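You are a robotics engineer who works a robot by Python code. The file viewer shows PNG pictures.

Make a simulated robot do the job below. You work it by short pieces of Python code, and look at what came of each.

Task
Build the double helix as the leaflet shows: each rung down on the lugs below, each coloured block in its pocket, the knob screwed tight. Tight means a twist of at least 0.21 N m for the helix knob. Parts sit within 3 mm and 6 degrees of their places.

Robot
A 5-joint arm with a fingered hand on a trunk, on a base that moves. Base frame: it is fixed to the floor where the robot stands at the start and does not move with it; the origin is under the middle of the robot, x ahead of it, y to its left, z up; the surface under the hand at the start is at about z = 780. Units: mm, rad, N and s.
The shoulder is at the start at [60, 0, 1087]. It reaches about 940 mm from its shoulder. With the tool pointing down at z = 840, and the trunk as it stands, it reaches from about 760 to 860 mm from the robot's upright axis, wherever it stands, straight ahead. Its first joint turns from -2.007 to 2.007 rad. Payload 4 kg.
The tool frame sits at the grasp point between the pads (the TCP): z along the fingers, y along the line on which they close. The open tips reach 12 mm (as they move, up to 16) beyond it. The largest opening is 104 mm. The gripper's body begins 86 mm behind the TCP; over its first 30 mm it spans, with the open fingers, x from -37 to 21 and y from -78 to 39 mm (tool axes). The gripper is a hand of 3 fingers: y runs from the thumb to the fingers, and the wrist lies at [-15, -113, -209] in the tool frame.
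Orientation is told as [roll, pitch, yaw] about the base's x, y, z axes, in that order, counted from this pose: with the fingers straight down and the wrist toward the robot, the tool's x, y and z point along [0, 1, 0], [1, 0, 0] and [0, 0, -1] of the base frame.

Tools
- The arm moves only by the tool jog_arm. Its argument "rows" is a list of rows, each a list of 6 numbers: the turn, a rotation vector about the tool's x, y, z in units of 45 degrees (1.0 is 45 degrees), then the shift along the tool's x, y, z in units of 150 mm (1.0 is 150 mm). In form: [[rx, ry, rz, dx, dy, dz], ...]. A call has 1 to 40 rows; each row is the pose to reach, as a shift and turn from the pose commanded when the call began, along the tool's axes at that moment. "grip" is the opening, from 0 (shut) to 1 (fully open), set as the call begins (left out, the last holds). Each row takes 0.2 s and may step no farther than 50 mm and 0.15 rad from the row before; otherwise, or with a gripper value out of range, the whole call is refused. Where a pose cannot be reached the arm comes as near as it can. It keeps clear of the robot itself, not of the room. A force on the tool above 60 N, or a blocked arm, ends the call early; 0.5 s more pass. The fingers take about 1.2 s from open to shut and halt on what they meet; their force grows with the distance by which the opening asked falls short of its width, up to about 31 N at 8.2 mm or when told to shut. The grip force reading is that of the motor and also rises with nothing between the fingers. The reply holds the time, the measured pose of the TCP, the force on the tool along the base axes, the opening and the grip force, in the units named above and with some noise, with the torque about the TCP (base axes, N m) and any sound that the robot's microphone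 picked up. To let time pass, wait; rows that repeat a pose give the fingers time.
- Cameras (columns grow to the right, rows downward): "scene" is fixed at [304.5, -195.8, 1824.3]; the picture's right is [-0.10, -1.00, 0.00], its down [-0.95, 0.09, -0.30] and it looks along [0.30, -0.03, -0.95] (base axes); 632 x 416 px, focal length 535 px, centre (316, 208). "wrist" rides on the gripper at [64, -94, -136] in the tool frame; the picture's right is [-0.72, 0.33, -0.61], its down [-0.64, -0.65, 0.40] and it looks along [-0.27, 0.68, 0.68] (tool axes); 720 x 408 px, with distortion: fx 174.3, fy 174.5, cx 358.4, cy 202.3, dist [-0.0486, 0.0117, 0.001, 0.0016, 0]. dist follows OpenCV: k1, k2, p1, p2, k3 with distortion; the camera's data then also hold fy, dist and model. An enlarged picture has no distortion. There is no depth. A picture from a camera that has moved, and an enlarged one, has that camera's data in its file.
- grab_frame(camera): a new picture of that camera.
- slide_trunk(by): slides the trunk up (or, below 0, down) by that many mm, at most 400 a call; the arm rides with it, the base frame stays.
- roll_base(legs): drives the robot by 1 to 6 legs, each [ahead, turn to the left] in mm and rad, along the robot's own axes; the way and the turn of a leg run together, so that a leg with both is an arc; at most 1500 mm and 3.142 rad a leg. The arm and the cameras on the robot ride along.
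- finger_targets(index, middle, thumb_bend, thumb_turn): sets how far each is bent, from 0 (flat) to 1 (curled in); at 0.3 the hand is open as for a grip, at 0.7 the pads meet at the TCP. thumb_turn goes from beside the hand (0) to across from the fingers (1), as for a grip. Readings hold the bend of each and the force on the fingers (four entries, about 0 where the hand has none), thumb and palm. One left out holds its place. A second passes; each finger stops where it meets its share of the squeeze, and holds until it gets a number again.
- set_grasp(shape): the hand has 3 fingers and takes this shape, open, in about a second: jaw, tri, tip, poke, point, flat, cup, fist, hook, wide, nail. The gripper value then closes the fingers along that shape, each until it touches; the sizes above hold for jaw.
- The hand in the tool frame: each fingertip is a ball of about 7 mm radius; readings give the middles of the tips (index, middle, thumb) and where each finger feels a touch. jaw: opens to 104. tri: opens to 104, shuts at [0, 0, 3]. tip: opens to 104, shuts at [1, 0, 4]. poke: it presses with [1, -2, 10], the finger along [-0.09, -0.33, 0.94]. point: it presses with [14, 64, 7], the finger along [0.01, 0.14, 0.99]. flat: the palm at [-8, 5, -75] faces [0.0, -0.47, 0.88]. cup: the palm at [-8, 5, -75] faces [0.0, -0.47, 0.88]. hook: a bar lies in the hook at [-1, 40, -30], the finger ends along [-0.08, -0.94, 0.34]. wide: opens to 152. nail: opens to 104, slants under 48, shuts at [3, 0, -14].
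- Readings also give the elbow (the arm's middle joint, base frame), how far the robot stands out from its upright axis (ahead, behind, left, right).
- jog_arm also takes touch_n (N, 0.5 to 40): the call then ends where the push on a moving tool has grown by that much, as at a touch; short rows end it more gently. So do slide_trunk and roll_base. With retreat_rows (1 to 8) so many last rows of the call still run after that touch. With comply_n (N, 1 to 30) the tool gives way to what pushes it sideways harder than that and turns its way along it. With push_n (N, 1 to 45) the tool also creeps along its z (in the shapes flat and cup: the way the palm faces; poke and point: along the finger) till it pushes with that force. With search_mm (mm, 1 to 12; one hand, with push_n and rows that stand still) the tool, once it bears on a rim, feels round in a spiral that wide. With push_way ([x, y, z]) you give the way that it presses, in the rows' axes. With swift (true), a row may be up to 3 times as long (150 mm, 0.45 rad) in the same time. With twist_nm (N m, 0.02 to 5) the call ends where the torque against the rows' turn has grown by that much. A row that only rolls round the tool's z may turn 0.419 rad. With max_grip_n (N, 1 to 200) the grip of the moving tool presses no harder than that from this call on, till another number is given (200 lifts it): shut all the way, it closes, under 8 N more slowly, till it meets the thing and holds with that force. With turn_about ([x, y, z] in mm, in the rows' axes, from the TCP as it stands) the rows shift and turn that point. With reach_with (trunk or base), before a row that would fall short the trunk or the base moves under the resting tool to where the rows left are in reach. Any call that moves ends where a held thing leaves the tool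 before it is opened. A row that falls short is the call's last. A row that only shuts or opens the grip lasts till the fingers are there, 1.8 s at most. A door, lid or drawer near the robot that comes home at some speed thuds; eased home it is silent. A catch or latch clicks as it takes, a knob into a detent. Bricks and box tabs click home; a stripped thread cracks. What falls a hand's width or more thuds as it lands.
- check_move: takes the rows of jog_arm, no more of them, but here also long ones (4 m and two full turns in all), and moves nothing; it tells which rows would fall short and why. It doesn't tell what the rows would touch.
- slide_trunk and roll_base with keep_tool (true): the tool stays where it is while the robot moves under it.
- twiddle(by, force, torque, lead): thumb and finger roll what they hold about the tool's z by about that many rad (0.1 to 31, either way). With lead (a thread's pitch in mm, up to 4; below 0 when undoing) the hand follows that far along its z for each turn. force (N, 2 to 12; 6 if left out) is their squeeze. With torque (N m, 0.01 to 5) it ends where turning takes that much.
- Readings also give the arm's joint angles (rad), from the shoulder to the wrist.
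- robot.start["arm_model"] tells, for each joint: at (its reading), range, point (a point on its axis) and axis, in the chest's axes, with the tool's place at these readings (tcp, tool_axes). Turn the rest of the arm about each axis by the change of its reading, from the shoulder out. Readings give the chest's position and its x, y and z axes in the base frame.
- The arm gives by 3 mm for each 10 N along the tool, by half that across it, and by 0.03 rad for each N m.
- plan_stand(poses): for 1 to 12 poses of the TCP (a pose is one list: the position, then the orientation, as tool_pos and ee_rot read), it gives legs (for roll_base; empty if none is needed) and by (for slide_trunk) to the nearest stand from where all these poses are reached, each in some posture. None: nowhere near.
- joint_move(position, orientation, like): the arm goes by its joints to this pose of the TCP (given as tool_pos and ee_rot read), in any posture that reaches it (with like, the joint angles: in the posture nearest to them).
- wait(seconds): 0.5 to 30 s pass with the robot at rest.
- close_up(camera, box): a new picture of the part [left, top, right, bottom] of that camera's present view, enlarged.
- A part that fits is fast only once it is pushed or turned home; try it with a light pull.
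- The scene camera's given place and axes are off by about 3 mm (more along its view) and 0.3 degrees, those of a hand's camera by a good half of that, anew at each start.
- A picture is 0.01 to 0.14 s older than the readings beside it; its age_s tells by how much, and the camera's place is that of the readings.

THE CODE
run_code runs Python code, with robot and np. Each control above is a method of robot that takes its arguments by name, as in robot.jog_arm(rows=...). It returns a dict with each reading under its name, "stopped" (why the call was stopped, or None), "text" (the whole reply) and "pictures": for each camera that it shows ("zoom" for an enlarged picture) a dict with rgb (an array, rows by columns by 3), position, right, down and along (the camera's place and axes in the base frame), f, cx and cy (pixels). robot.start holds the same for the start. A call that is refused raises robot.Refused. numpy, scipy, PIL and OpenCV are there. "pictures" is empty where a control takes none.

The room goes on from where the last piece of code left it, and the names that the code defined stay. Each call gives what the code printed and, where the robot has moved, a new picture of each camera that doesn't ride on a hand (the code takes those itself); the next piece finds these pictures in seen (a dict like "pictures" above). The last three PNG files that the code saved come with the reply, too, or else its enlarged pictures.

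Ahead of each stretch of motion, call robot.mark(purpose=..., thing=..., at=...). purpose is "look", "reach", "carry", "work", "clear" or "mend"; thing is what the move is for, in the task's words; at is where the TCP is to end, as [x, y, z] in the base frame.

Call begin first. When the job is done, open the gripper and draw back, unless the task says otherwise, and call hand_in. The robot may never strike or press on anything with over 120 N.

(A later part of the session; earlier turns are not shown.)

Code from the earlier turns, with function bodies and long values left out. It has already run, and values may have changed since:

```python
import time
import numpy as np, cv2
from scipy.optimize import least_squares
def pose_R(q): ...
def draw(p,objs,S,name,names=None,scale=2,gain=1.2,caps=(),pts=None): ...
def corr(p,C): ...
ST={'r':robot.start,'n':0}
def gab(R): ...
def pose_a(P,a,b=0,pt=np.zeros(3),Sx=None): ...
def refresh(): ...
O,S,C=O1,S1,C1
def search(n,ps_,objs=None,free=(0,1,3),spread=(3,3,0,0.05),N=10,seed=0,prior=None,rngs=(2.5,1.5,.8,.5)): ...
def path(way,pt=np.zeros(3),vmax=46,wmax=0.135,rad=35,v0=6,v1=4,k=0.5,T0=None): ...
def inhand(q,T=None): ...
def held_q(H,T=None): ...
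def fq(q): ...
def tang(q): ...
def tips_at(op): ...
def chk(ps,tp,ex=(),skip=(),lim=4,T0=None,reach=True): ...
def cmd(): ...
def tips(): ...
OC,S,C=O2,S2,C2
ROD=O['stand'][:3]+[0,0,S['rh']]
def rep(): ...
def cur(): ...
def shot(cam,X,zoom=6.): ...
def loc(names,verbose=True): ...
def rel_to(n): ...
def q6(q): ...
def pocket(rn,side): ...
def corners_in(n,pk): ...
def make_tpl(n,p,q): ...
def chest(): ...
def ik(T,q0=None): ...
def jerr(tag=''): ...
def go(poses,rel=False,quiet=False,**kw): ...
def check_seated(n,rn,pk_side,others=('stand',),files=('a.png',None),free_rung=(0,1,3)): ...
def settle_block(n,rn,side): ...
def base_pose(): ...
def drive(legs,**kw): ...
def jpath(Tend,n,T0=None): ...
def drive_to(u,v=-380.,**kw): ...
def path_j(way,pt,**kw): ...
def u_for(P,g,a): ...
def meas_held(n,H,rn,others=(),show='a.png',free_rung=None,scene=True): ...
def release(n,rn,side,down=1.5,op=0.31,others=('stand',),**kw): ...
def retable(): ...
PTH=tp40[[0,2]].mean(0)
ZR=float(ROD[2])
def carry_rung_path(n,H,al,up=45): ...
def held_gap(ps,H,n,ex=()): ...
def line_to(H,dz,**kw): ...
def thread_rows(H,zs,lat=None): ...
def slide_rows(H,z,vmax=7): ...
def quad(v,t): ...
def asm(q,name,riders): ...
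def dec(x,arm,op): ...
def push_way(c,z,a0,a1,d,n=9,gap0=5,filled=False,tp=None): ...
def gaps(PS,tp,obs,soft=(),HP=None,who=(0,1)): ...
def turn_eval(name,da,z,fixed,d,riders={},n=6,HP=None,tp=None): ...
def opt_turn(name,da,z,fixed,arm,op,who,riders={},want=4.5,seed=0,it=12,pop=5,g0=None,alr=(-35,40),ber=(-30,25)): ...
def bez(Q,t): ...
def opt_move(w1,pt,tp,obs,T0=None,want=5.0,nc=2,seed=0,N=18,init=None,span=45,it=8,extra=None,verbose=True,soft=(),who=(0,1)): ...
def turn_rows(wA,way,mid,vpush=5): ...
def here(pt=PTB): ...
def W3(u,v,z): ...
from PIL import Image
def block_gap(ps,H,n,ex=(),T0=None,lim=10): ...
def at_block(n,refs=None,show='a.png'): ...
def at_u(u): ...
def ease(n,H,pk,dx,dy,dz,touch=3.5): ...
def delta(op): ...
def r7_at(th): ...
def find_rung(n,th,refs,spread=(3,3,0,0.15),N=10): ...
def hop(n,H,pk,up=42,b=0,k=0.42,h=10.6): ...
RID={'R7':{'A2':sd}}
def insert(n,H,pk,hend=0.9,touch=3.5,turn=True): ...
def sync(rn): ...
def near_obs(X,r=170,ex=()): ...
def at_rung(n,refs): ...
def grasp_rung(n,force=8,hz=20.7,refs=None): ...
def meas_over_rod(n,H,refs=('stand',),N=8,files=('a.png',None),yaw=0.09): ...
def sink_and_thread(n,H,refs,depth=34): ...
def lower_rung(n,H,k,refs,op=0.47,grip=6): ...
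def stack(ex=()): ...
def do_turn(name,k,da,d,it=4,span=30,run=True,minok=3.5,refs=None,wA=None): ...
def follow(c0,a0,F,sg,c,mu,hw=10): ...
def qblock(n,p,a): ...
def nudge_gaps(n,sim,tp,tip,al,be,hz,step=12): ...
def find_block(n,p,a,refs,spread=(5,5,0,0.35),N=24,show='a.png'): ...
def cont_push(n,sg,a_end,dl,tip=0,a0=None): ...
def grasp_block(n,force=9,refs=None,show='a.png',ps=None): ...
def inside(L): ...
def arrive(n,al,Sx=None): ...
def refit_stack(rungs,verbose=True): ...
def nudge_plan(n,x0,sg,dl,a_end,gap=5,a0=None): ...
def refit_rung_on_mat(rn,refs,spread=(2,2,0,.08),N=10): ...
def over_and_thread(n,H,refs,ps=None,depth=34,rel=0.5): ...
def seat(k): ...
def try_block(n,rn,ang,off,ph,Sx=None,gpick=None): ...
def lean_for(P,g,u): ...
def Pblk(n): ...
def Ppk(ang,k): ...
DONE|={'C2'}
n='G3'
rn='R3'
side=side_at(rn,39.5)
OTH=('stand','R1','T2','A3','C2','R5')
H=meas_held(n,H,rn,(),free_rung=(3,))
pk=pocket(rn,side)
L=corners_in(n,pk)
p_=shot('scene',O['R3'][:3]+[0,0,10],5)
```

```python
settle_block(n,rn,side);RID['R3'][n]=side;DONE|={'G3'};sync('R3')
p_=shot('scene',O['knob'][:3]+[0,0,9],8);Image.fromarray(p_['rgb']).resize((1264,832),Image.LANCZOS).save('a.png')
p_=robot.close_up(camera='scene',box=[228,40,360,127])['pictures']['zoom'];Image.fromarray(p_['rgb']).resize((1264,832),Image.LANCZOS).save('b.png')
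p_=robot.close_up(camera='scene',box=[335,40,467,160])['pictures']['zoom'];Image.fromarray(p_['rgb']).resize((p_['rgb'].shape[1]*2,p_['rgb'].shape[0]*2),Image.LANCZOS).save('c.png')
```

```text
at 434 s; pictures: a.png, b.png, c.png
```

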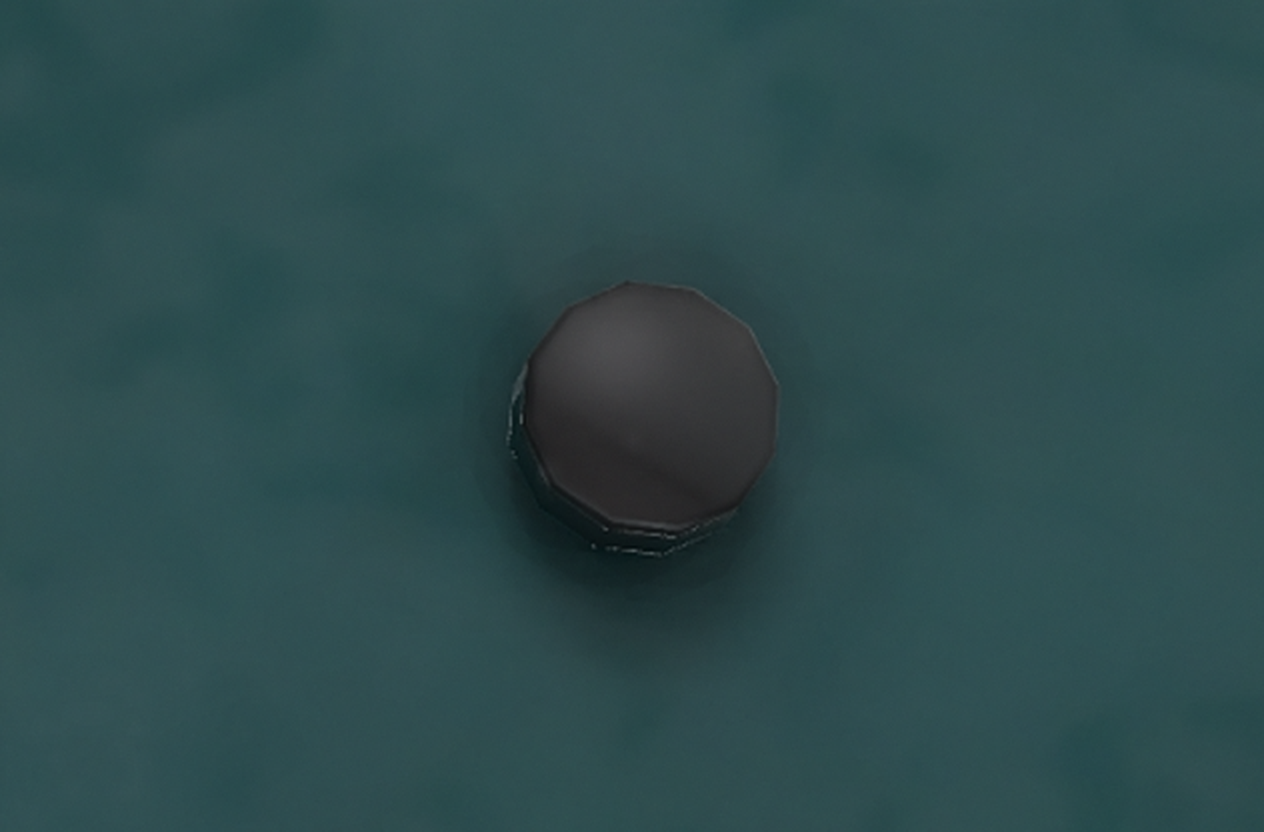

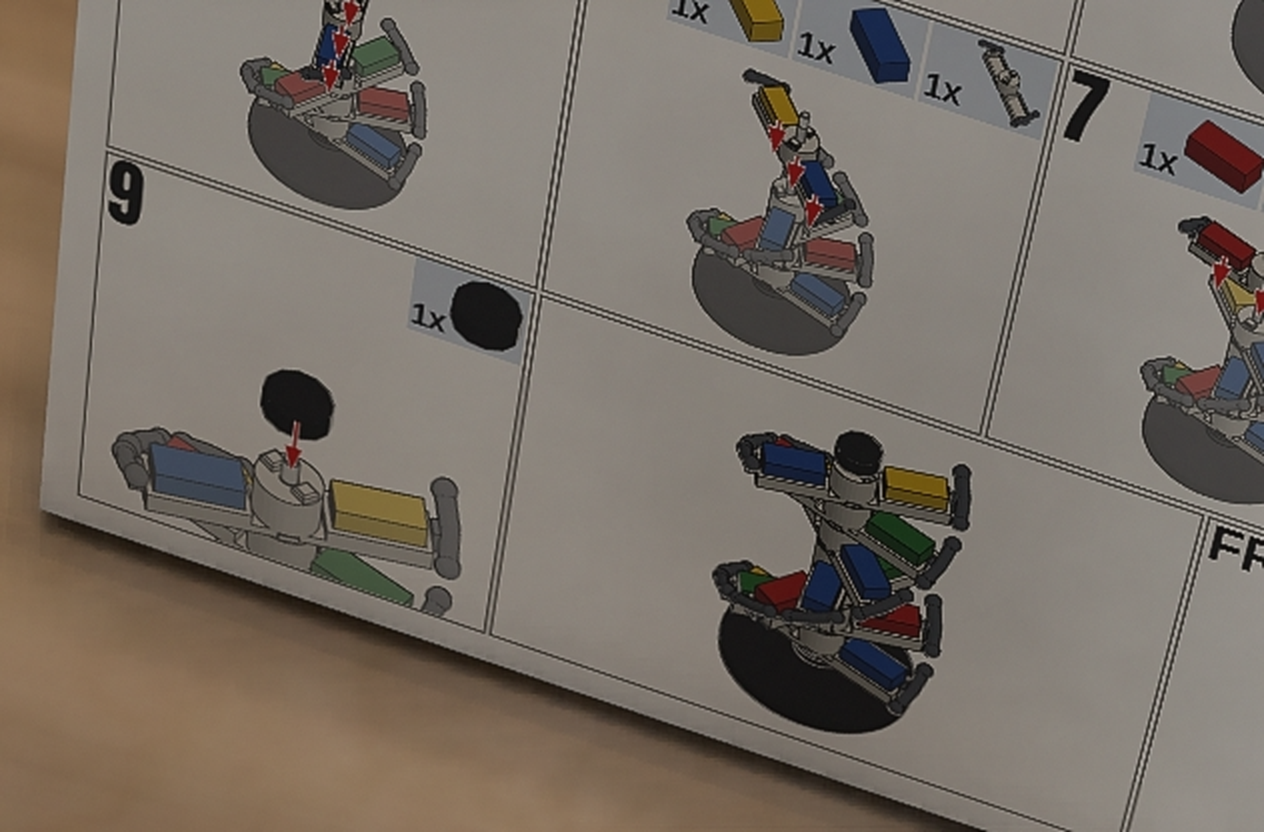

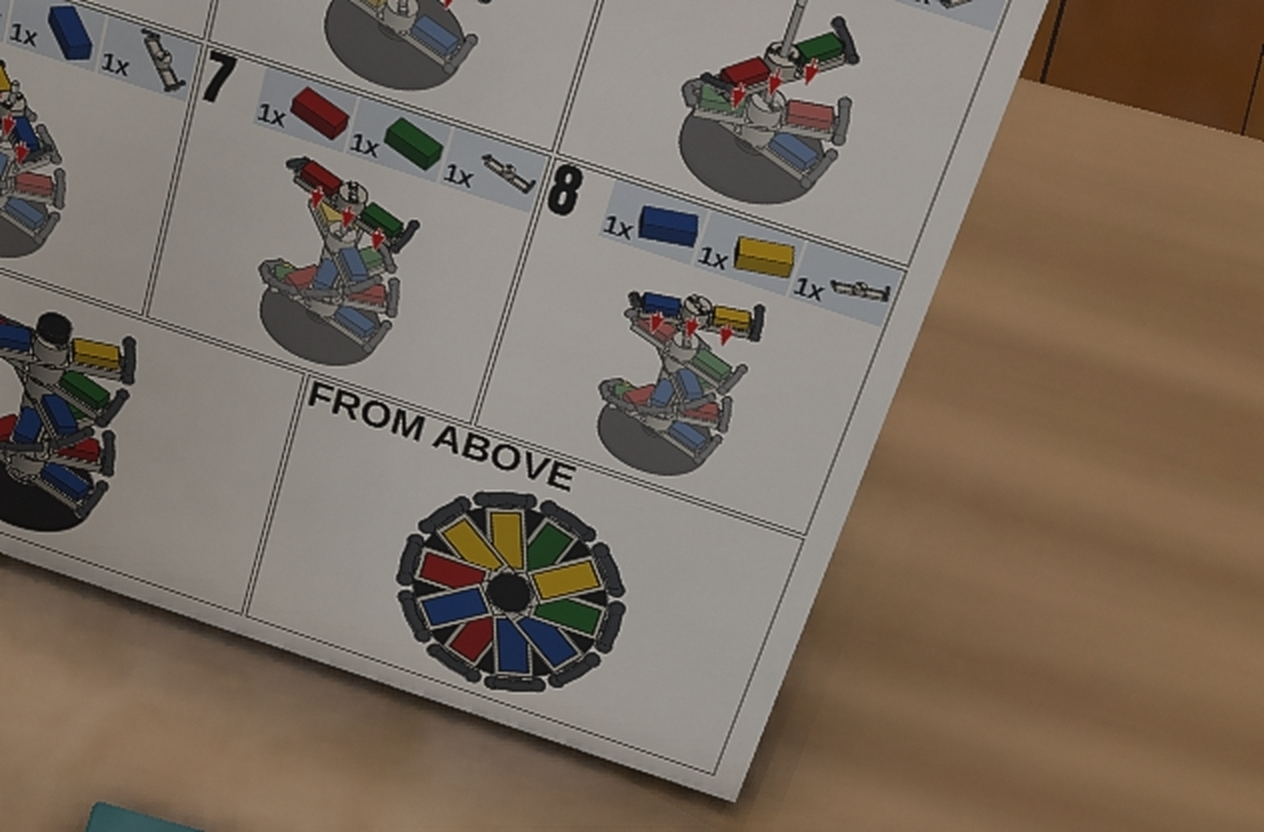

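```python
n='knob'
qs=shot('scene',O[n][:3]+[0,0,9],6)
q,e=search(n,[qs],free=(0,1,3),spread=(1,1,0,0.26),N=8);print(fq(q-O[n]),e,tang(q));O[n]=q
G=O[n][:3]+[0,0,12.3];s=cur()[0]+cur()[1]@PTH;print(here(PTH),gab(pose_a(G,0,0,PTH)[1]),gab(pose_a(ROD,0,0,PTH)[1]))
way=[(s+[0,0,54],-9,0),(W3(-20,225,1015),-3,0),(G+[0,0,80],0,0),(G,0,0)]
ps=path(way,pt=PTH,rad=[28,110,48],v0=4,v1=3.0,k=0.42)
cl=chk(ps[:5],tips(),lim=16,reach=False);cl2=chk(ps,tips_at(46),lim=16)
if min(v[0] for v in list(cl.values())+list(cl2.values()))>4:
    robot.mark(purpose='reach',thing='helix knob',at=list(map(float,ps[-1][0])))
    r=go(ps,rel=0.3,grip=0.44)
    refresh();qw=shot('wrist',O[n][:3]+[0,0,10],5.5);qs=shot('scene',O[n][:3]+[0,0,9],6)
    draw(corr(qw,C),O,S,'a.png',names=[n],caps=qw['caps'],pts=cur()[0]+tips()@cur()[1].T,gain=2.0)
    qs=shot('scene',O['R5'][:3]+[0,0,10],4.2)
    for k in ['R3','R1','R5','R4','R7','R2','R6']:
        q,e=search(k,[qs],free=(0,1,3) if k=='R3' else (3,),spread=(0,0,0,0.05),N=6);O[k]=q;sync(k);print(k,'%.1f'%(tang(q)%180),e)
    draw(corr(qs,C),O,S,'b.png',names=['R3','C2','G3','stand'],caps=qs['caps'],gain=1.3)
```

```text
[ 0.03  0.02  0.   11.9 ] (34, 58, 0.107) 29.03397659018657
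[-220.91  183.6   992.09] [-11.89   0.     0.  ] [26.92  0.    0.  ]
5 rows;  ; gaps {('th3', 'R3'): (9.0, 0), ('ix3', 'R3'): (10.5, 0), ('th3', 'G3'): (5.8, 0), ('ix3', 'G3'): (8.8, 0)}
20 rows; every row is in reach ; gaps {('th3', 'R3'): (13.5, 0), ('ix3', 'R3'): (14.9, 0), ('th3', 'G3'): (12.3, 0), ('ix3', 'G3'): (14.7, 0), ('th3', 'knob'): (7.3, 79), ('ix3', 'knob'): (7.8, 79), ('ix2', 'floor'): (14.5, 80)}
20 rows t 438.7 pos [ 524.8 -386.9  804.9] gab [-11.8  -0.1   0.2] F [1.2, 0.1, 0.4] T [0.01, 0.03, -0.03] open 44.9 grip 0.1 stop None | err [ 0.48  0.23 -0.98] []
R3 38.9 (121, 189, 0.101)
R1 2.2 (50, 105, 0.194)
R5 146.1 (56, 118, 0.2)
R4 111.5 (50, 89, 0.109)
R7 74.4 (37, 75, 0.128)
R2 37.6 (36, 86, 0.219)
R6 2.2 (41, 70, 0.118)
at 439 s; pictures: scene, a.png, b.png
```

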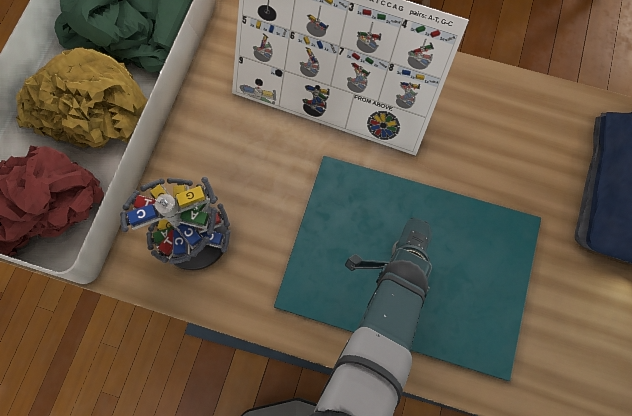

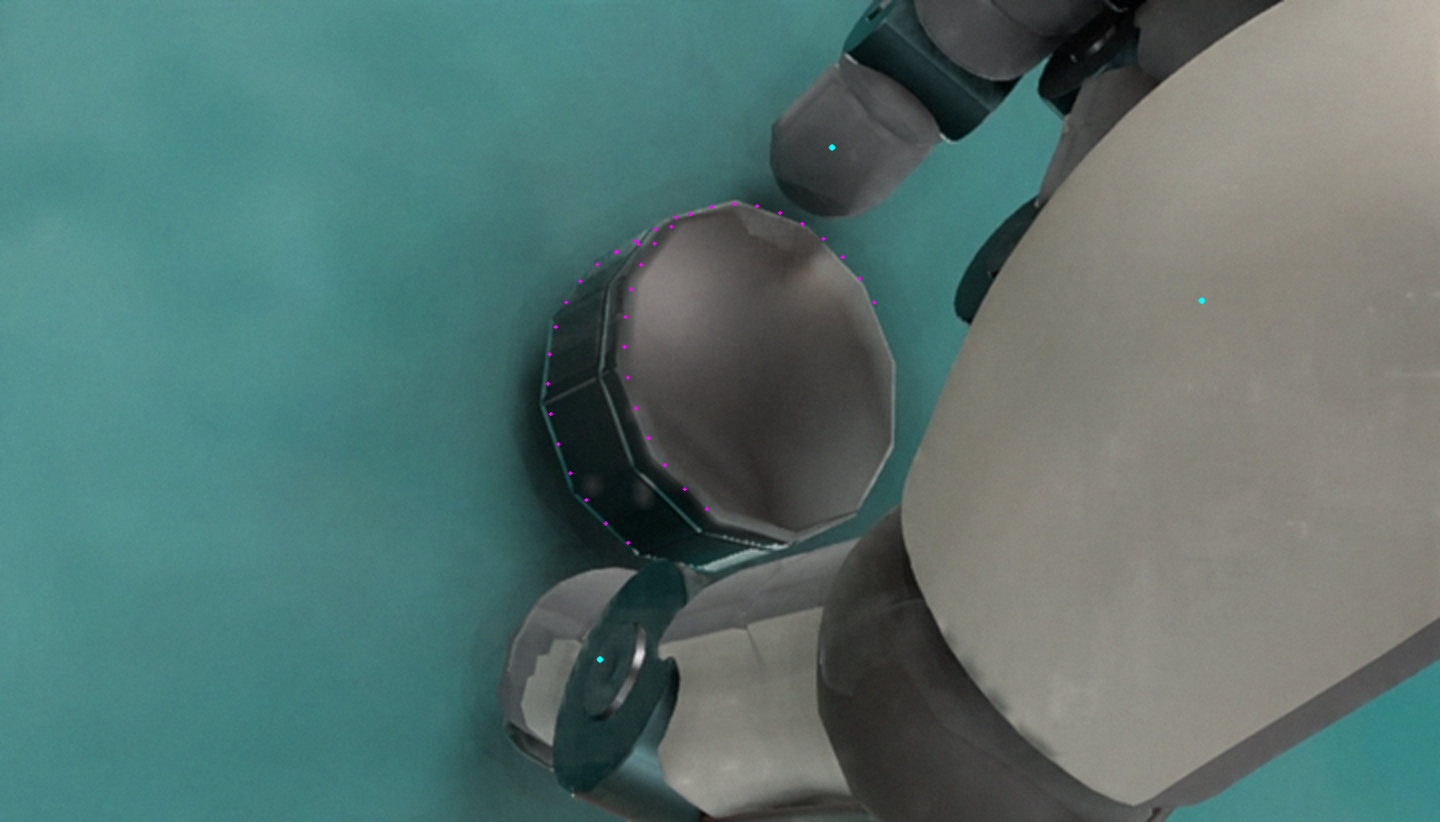

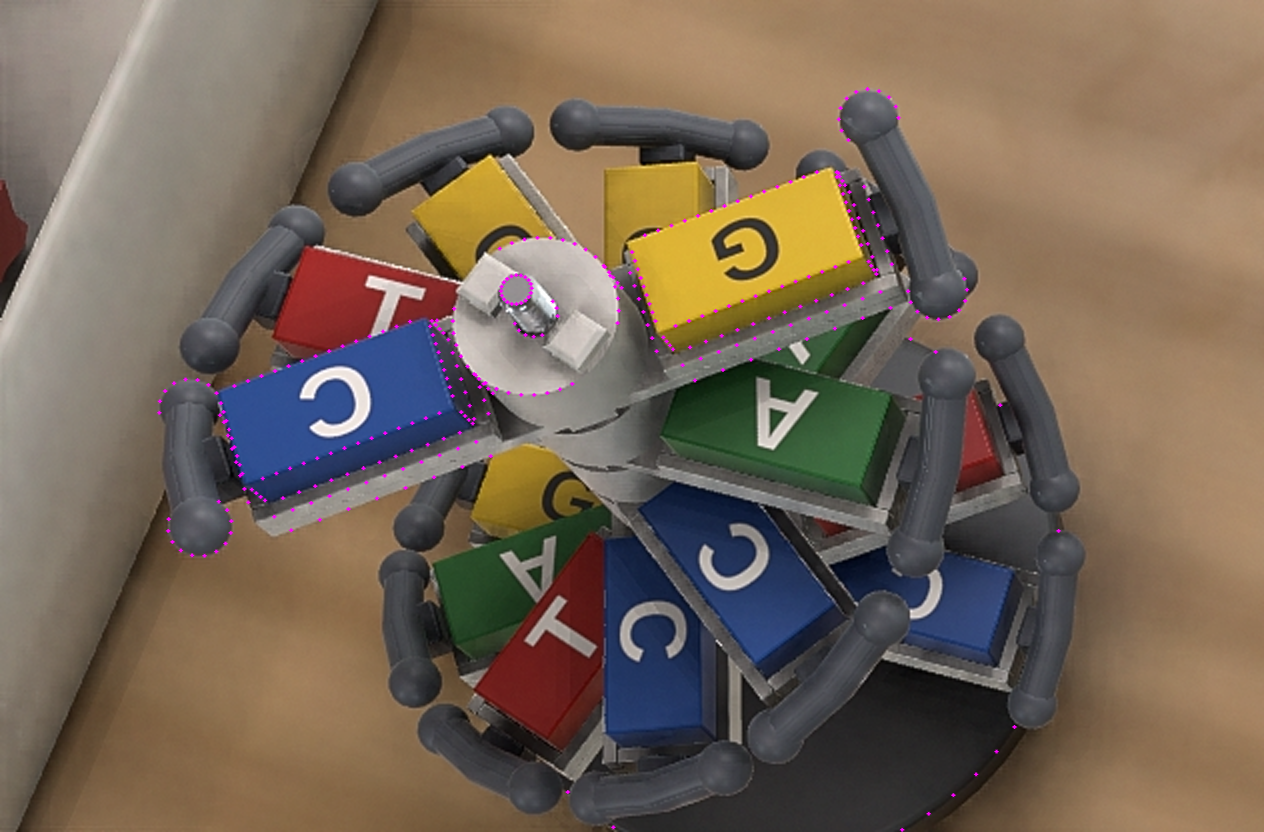

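```python
from scipy.ndimage import map_coordinates, gaussian_filter
def proj_(p,X):
    d=np.asarray(X)-p['position'];z=d@p['along'];return np.stack([p['cx']+p['f']*(d@p['right'])/z,p['cy']+p['f']*(d@p['down'])/z],-1)
pc=corr(qw,C)
def kv(q,R,z,k): 
    q=q6(q);a=np.radians(30)*np.asarray(k,float);return q[:3]+np.stack([R*np.cos(a),R*np.sin(a),z+0*a],-1)@pose_R(q).T
bot=np.array([(553,318),(543,403),(573,492),(638,553)])/2.;top=np.array([(609,288),(601,374),(633,470),(700,531),(785,547)])/2.
far=np.array([(682,214),(735,201),(797,218),(863,283),(895,362),(893,443),(857,512)])/2.
best=None
for k0 in range(12):
  for kf in range(-9,0):
    def f(x):
        q=np.r_[x[:2],O['knob'][2],x[2]]
        return np.r_[(proj_(pc,kv(q,x[3],x[4],k0+np.arange(4)))-bot).ravel(),(proj_(pc,kv(q,x[3],x[5],k0+np.arange(5)))-top).ravel(),(proj_(pc,kv(q,x[6],x[7],k0+kf+6-np.arange(7)))-far).ravel(),(x[7]-18)*3]
    r_=least_squares(f,np.r_[O['knob'][:2],0,16,6,16.5,15,18])
    if abs(r_.x[2])<0.27 and (best is None or r_.cost<best[0]): best=(r_.cost,k0,kf,r_.x)
print(best,best[3][:2]-O['knob'][:2]);print(rel_to('knob'),tips())
T=cur();print('knob base in tool',T[1].T@(O['knob'][:3]-T[0]))
```

```text
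(np.float64(41.84558884796475), 2, -7, array([ 525.11, -388.16,    0.06,   15.92,    5.62,   15.47,   15.57,   18.  ])) [0.21 0.35]
[ 0.44  1.03 11.71] [[  0.04  29.99   3.8 ]
 [ -9.04  -4.1  -48.2 ]
 [  0.11 -29.96   2.8 ]]
knob base in tool [-0.24 -1.03 15.01]
at 439 s; pictures: none, as the robot has not moved
```

```python
T=cur()
r=go([T],rel=True,grip=0.0,max_grip_n=9);time.sleep(1.2);refresh();ST['cmd_n']=-1
qw=shot('wrist',O[n][:3]+[0,0,10],5.5)
q0=O[n].copy();q,e=search(n,[qw],free=(0,1),spread=(1,1,0,0),N=6);O[n]=q;print(fq(q-q0),e,rel_to(n),tips())
draw(corr(qw,C),O,S,'a.png',names=[n],caps=qw['caps'],pts=cur()[0]+tips()@cur()[1].T,gain=2.0)
H=inhand(O[n]);print(H[0]);qw_grasp=qw;T_grasp=cur()
```

```text
1 rows t 440.2 pos [ 524.9 -386.8  804.9] gab [-11.8  -0.1   0.2] F [-0.4, 0.1, 0.8] T [0.01, -0.01, -0.01] open 26.7 grip 9.1 stop None | err [0.02 0.11 0.01] ['mean force: [0.19, -0.11, 0.09]']
[ 0.63 -0.36  0.    0.  ] (21, 35, 0.077) [-1.05  0.04 11.71] [[  1.02  19.15   3.82]
 [ -8.    -3.87 -52.18]
 [  0.04 -21.04   2.82]]
[-0.28 -0.26 15.02]
at 440 s; pictures: scene, a.png
```

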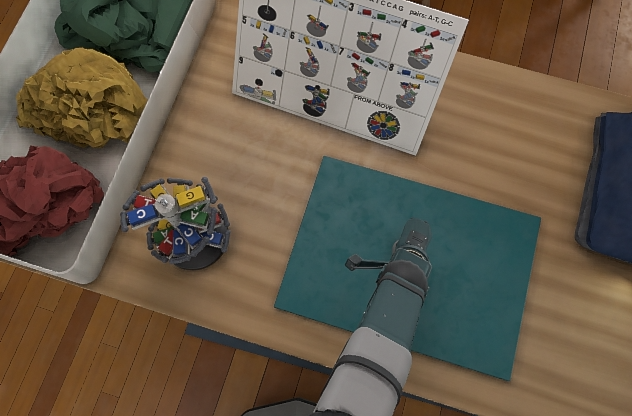

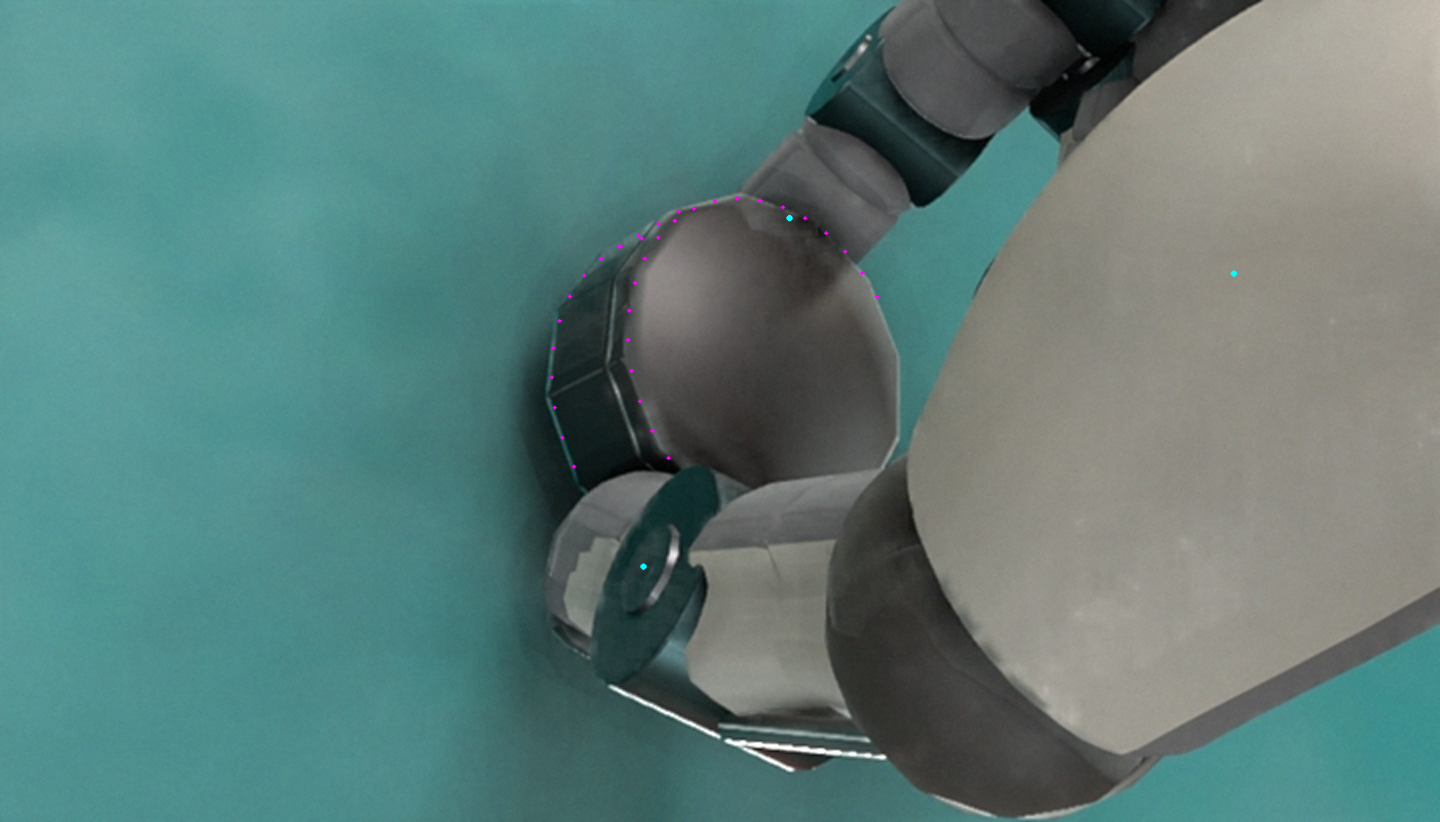

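```python
s=np.array(O[n][:3]);top=ROD+[0,0,12]
way=[(s+[0,0,80],0,0),(W3(-110,190,1052),0,0),(top+[0,0,26],0,0),(top,0,0)]
ps=path(way,pt=H[0],rad=[40,80,24],v0=5,v1=2.6,k=0.42)
cl=chk(ps,tips(),ex=(n,),lim=16)
robot.mark(purpose='carry',thing='helix knob',at=list(map(float,ps[-1][0]+[0,0,-15])))
r=go(ps,rel=0.3)
REFK=['stand','R3','C2','G3','R1','T2','A3']
def meas_knob(H,show='a.png',free=(0,1,2),fit=True):
    refresh()
    if H is not None: O['knob']=held_q(H)
    loc(REFK)
    if H is not None: O['knob']=held_q(H)
    qw=shot('wrist',O['knob'][:3]+[0,0,4],5.0)
    if fit:
        q0=np.array(O['knob']);q,e=search('knob',[qw],free=free,spread=(.5,.5,.5,0),N=5,prior=0.3);O['knob']=q;print('fit moved',fq(q-q0),e)
    print('knob base vs rod top',(O['knob'][:3]-ROD).round(2))
    draw(corr(qw,C),O,S,show,names=['knob','R3','stand','C2','G3'],caps=qw['caps'],pts=cur()[0]+tips()@cur()[1].T,gain=1.6)
    return qw
qw=meas_knob(H,free=(0,1));print(inhand(O[n])[0])
```

```text
20 rows; every row is in reach ; gaps {}
20 rows t 444.7 pos [ 593.3   23.7 1044.1] gab [26.7  0.2 -0.2] F [0.4, 0.2, -0.3] T [-0.03, -0.01, 0.01] open 26.7 grip 9.2 stop None | err [-0.81  0.96  1.38] []
view [-0.69 -0.7  -2.48 -0.14 -0.8   0.84] tool shift [-0.18 -1.14  0.95] {'standw': (4, 9), 'R3w': (77, 111), 'C2w': (27, 55), 'R1w': (39, 93), 'T2w': (26, 30), 'A3w': (20, 29)}
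fit moved [0.04 0.3  0.29 0.   0.   0.  ] (23, 36, 0.104)
knob base vs rod top [-0.85  0.17 14.62]
[ 0.02 -0.2  14.73]
at 445 s; pictures: scene, a.png
```

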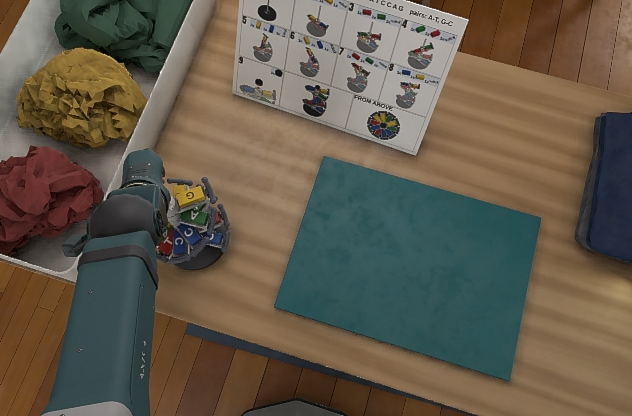

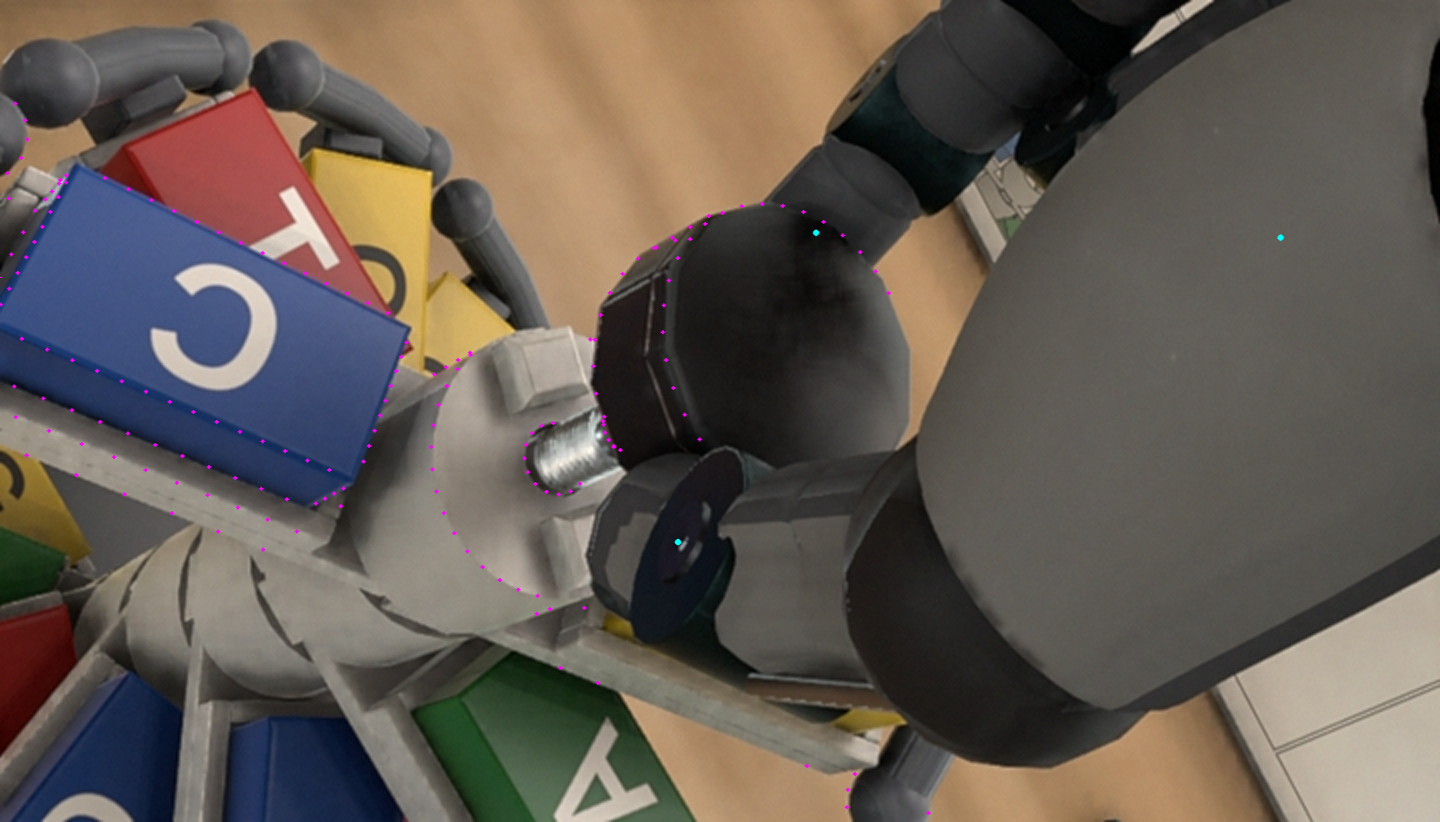

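```python
H=(0.5*(H[0]+inhand(O[n])[0]),H[1]);O[n]=held_q(H)
s=np.array(O[n][:3]);h0=s[2]-ZR
ps=[pose_a(np.r_[ROD[:2]+(s[:2]-ROD[:2])*f,ZR+z],0,0,H[0]) for f,z in((0.5,h0-3),(0,7.0),(0,3.8),(0,2.3))]
r=go(ps,rel=0.6)
qw=meas_knob(H,fit=False,show='b.png');d=O[n][:3]-ROD
if np.linalg.norm(d[:2])<2 and d[2]>0:
    ps=[pose_a(np.r_[ROD[:2],ZR+z],0,0,H[0]) for z in(d[2]-0.3,min(d[2]-0.6,0.8),-0.3,-1.2,-2.1,-3.0,-3.9,-4.8,-5.6)]
    r=go(ps,rel=0.75,touch_n=2.5)
    qw=meas_knob(H,fit=True);print(inhand(O[n])[0]-H[0])
```

```text
4 rows t 445.7 pos [ 593.8   21.7 1034.2] gab [27.2 -0.3  0.3] F [0.2, -1.3, -0.7] T [0.02, 0.02, -0.02] open 26.7 grip 9.1 stop None | err [-0.02  0.13 -1.08] []
view [-0.18 -0.75 -2.43 -0.37 -0.91  1.94] tool shift [-0.41 -1.18  2.02] {'standw': (3, 9), 'R3w': (68, 100), 'C2w': (31, 55), 'R1w': (45, 90), 'T2w': (19, 27), 'A3w': (22, 29)}
knob base vs rod top [-0.5  -1.14  3.25]
9 rows t 447.8 pos [ 594.4   23.2 1024.1] gab [26.9  0.  -0.1] F [-1.0, -0.2, 0.1] T [-0.03, -0.01, -0.02] open 26.6 grip 8.8 stop None | err [ 0.79  0.07 -1.77] []
view [ 0.77 -1.4  -1.88 -1.06  0.69  1.03] tool shift [-0.97  0.61  1.13] {'standw': (7, 12), 'R3w': (56, 93), 'C2w': (29, 54), 'R1w': (44, 88), 'T2w': (23, 25), 'A3w': (25, 32)}
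fit moved [ 0.52 -0.17 -0.46  0.    0.    0.  ] (21, 34, 0.121)
knob base vs rod top [ 0.37  0.52 -6.7 ]
[-0.2   0.5   0.46]
at 448 s; pictures: scene, b.png, a.png
```

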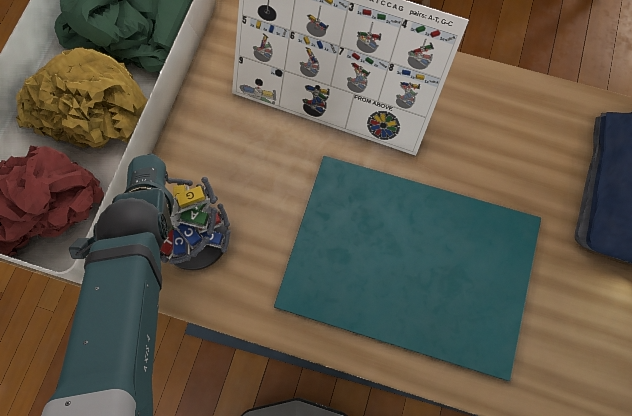

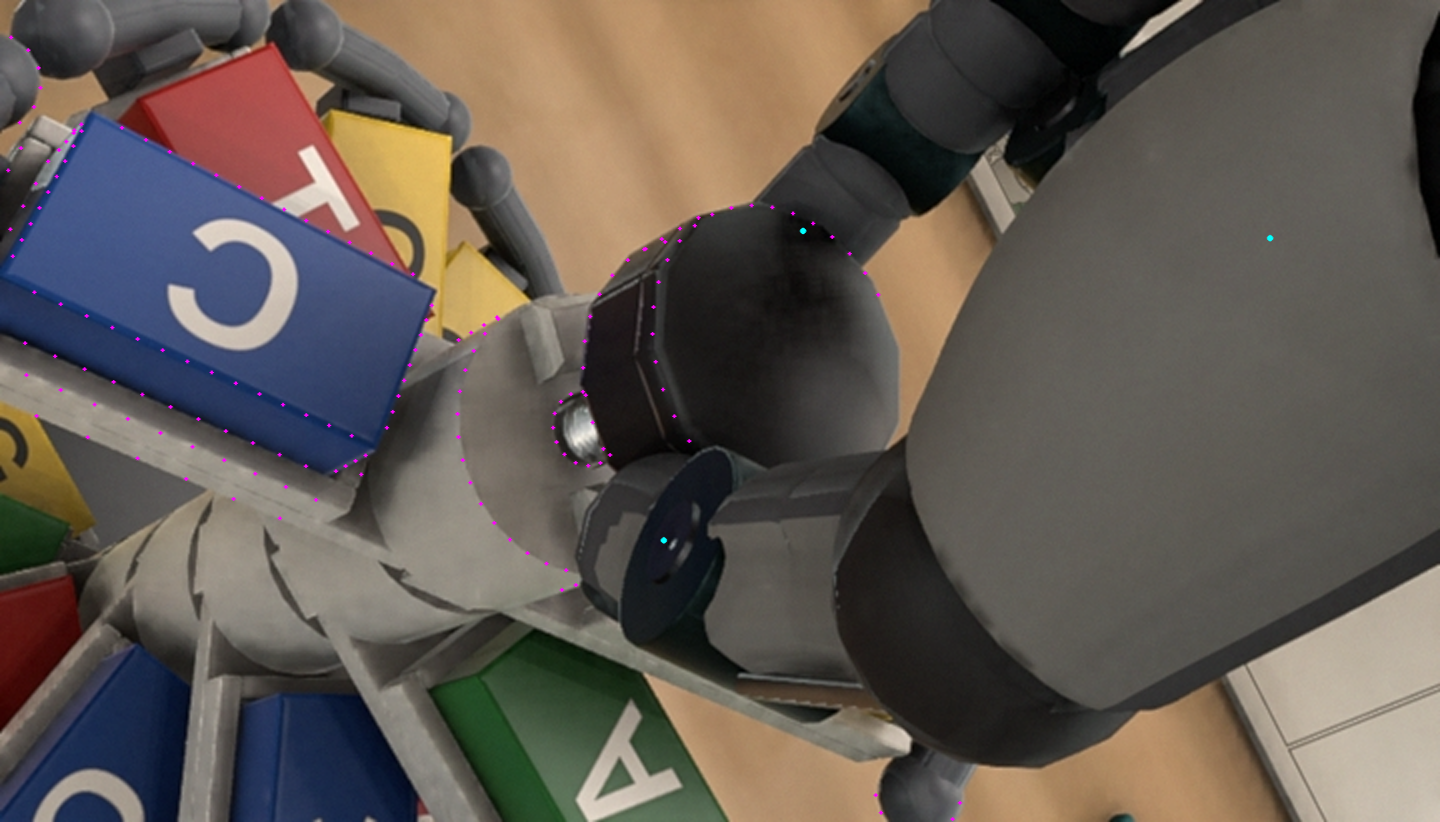

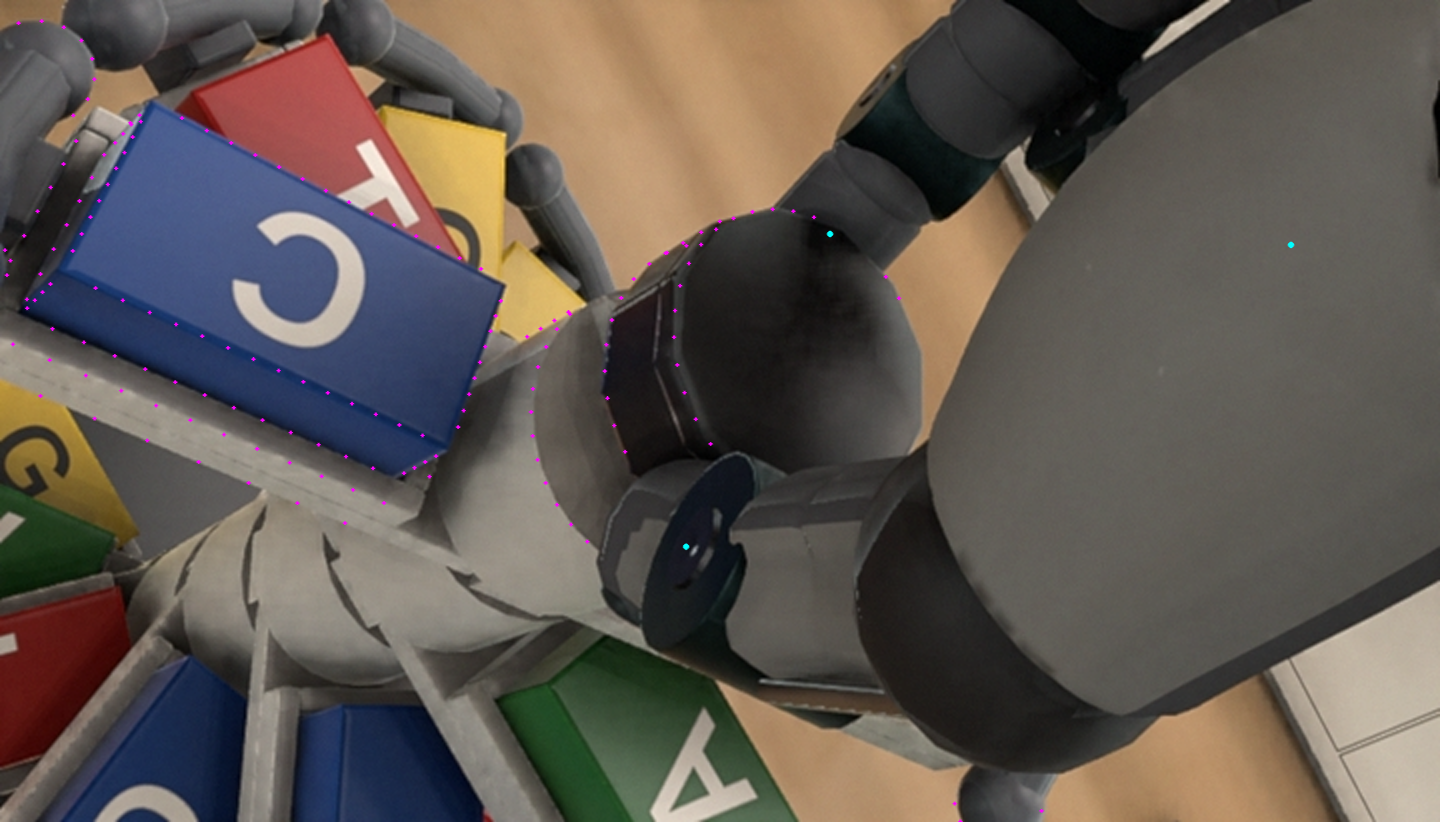

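```python
T=cur();print(T[0]-cmd()[0])
ps=[(T[0]+[0,0,-z],T[1]) for z in np.arange(0.5,4.6,0.5)]
r=go(ps,rel=True,touch_n=2.0);print(r['text'])
qw=meas_knob(H,fit=True);print(inhand(O[n])[0]-H[0])
```

```text
[-0.99 -0.04  1.09]
9 rows t 449.5 pos [ 594.6   23.5 1022.1] gab [26.9  0.  -0.2] F [0.1, -2.0, -1.1] T [0.0, -0.01, -0.02] open 27.0 grip 9.3 stop stopped in row 6: the force on the tool changed by as much as was asked; the commanded pose now lies on the row's line, as far along as the tool got | err [ 1.57 -0.44  2.  ] []
t: 449.5
tool_pos: [594.6, 23.5, 1022.1]
ee_rot: [0.0, -0.003, 0.073]
ft_force: [0.1, -2.0, -1.1]
wrist_torque: [0.0, -0.01, -0.02]
opening: 27.0
grip_force: 9.3
shape: tip
bend: [0.61, 1.0, 0.6, 1.0]
finger forces: [7.3, 0.0, 0.1, 0.1, 7.8, 0.0]
fingertips: [[-0.2, 19.4, 3.3], [-8.3, -3.2, -59.4], [0.3, -20.4, 3.0]]
touch: [[0.0, 13.9, 3.2], -, [-0.2, -15.4, 1.4]]
joint angles: [1.098, 0.419, 0.0, 1.693, 0.0, 0.382, 0.0]
elbow: [159.7, -26.5, 1382.8]
joints allow a turn about the tool's z of: [0.0, 0.0]
trunk travel left (down, up): [-600.0, 390.0]
robot x, y, heading: [-36.7, -92.5, 1.171]
stands out: [389.0, 286.0, 326.0, 583.0]
chest position: [-34.4, -92.5, 1087.5]
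chest axes: [[0.3883, 0.9215, 0.0001], [-0.9215, 0.3883, 0.0], [0.0, -0.0001, 1.0]]
stopped in row 6: the force on the tool changed by as much as was asked; the commanded pose now lies on the row's line, as far along as the tool got
view [ 0.65 -0.02 -1.99 -1.66  0.15  0.43] tool shift [-1.77  0.04  0.39] {'standw': (5, 12), 'R3w': (54, 92), 'C2w': (35, 56), 'R1w': (43, 86), 'T2w': (24, 25), 'A3w': (26, 33)}
fit moved [ 0.42 -0.57 -0.56  0.    0.    0.  ] (22, 34, 0.081)
knob base vs rod top [ 0.07 -0.26 -8.9 ]
[-0.6   0.37  0.56]
at 450 s; pictures: scene, a.png
```

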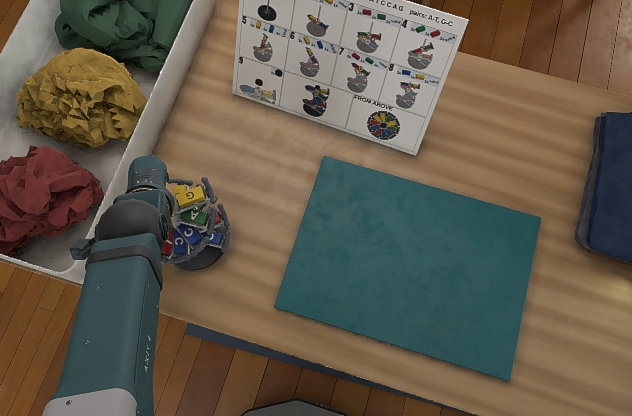

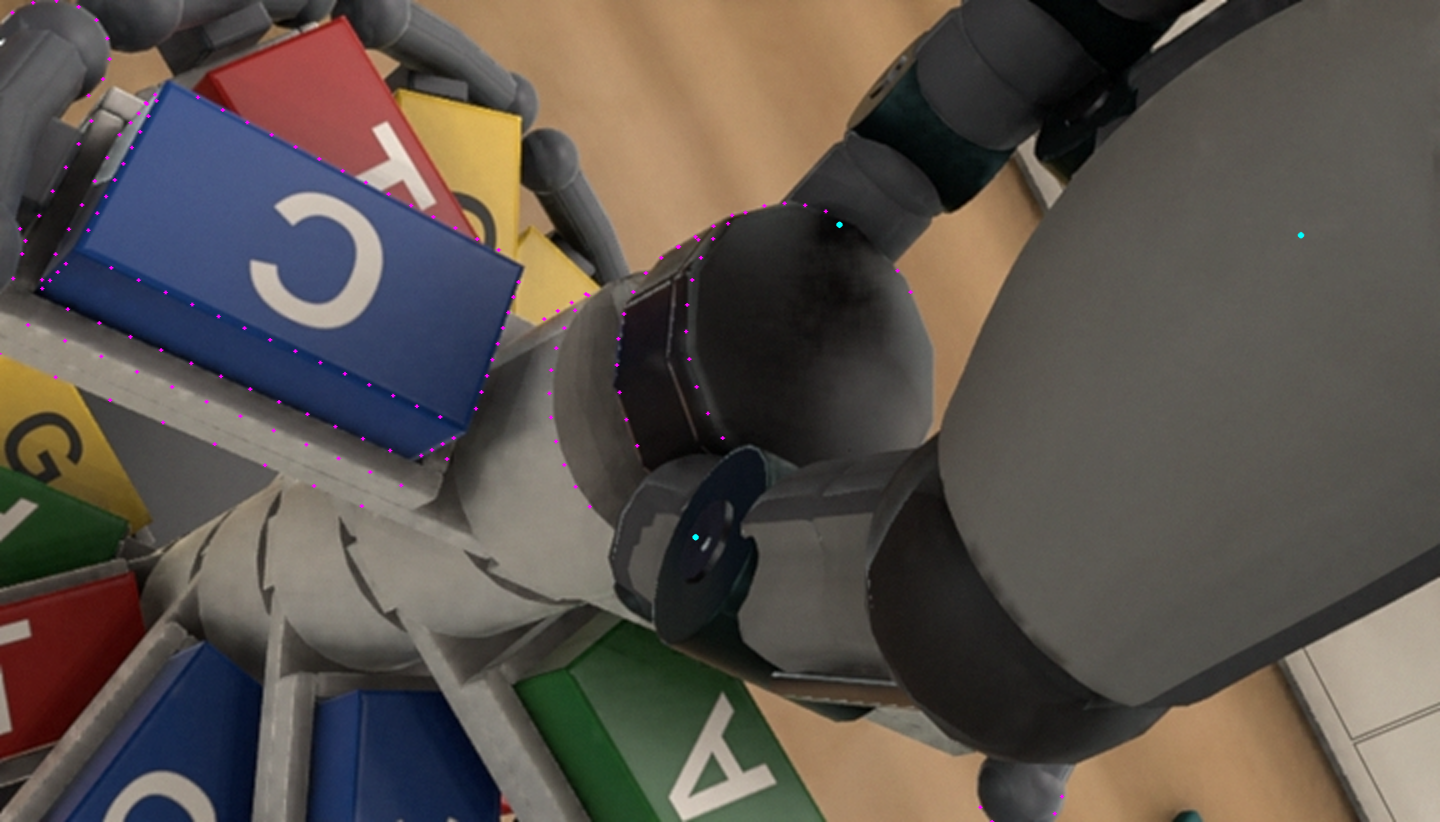

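```python
T=cur();print(T[0]-cmd()[0])
ps=[(T[0]+[0,-0.3,-z],T[1]) for z in np.arange(0.5,5.1,0.5)]
r=go(ps,rel=True,touch_n=4.0);print(r['ft_force'],r['finger forces'] if 'finger forces' in r else '',r['text'].split('touch:')[1][:60])
qw=meas_knob(H,fit=True);print(inhand(O[n])[0]-H[0])
```

```text
[-1.2  -0.44  1.06]
10 rows t 451.0 pos [ 594.9   23.2 1021.8] gab [26.9  0.  -0.1] F [-3.7, 1.0, 0.8] T [-0.02, -0.04, 0.0] open 26.6 grip 8.8 stop stopped in row 5: the force on the tool changed by as much as was asked; the commanded pose now lies on the row's line, as far along as the tool got | err [ 2.07 -0.03  4.37] []
[-3.7, 1.0, 0.8] [6.6, 0.0, 0.0, 0.0, 9.3, 0.0]  [[-0.6, 14.3, 2.9], -, [0.2, -16.2, 1.5]]
joint angles: [1.
view [ 0.33 -0.67 -2.16 -1.76  0.25  0.36] tool shift [-1.79  0.08  0.4 ] {'standw': (5, 12), 'R3w': (51, 92), 'C2w': (32, 55), 'R1w': (46, 88), 'T2w': (24, 25), 'A3w': (28, 35)}
fit moved [ 0.12 -0.32 -0.28  0.    0.    0.  ] (22, 35, 0.074)
knob base vs rod top [ 0.04 -0.28 -8.85]
[-0.33  0.1   0.28]
at 451 s; pictures: scene, a.png
```

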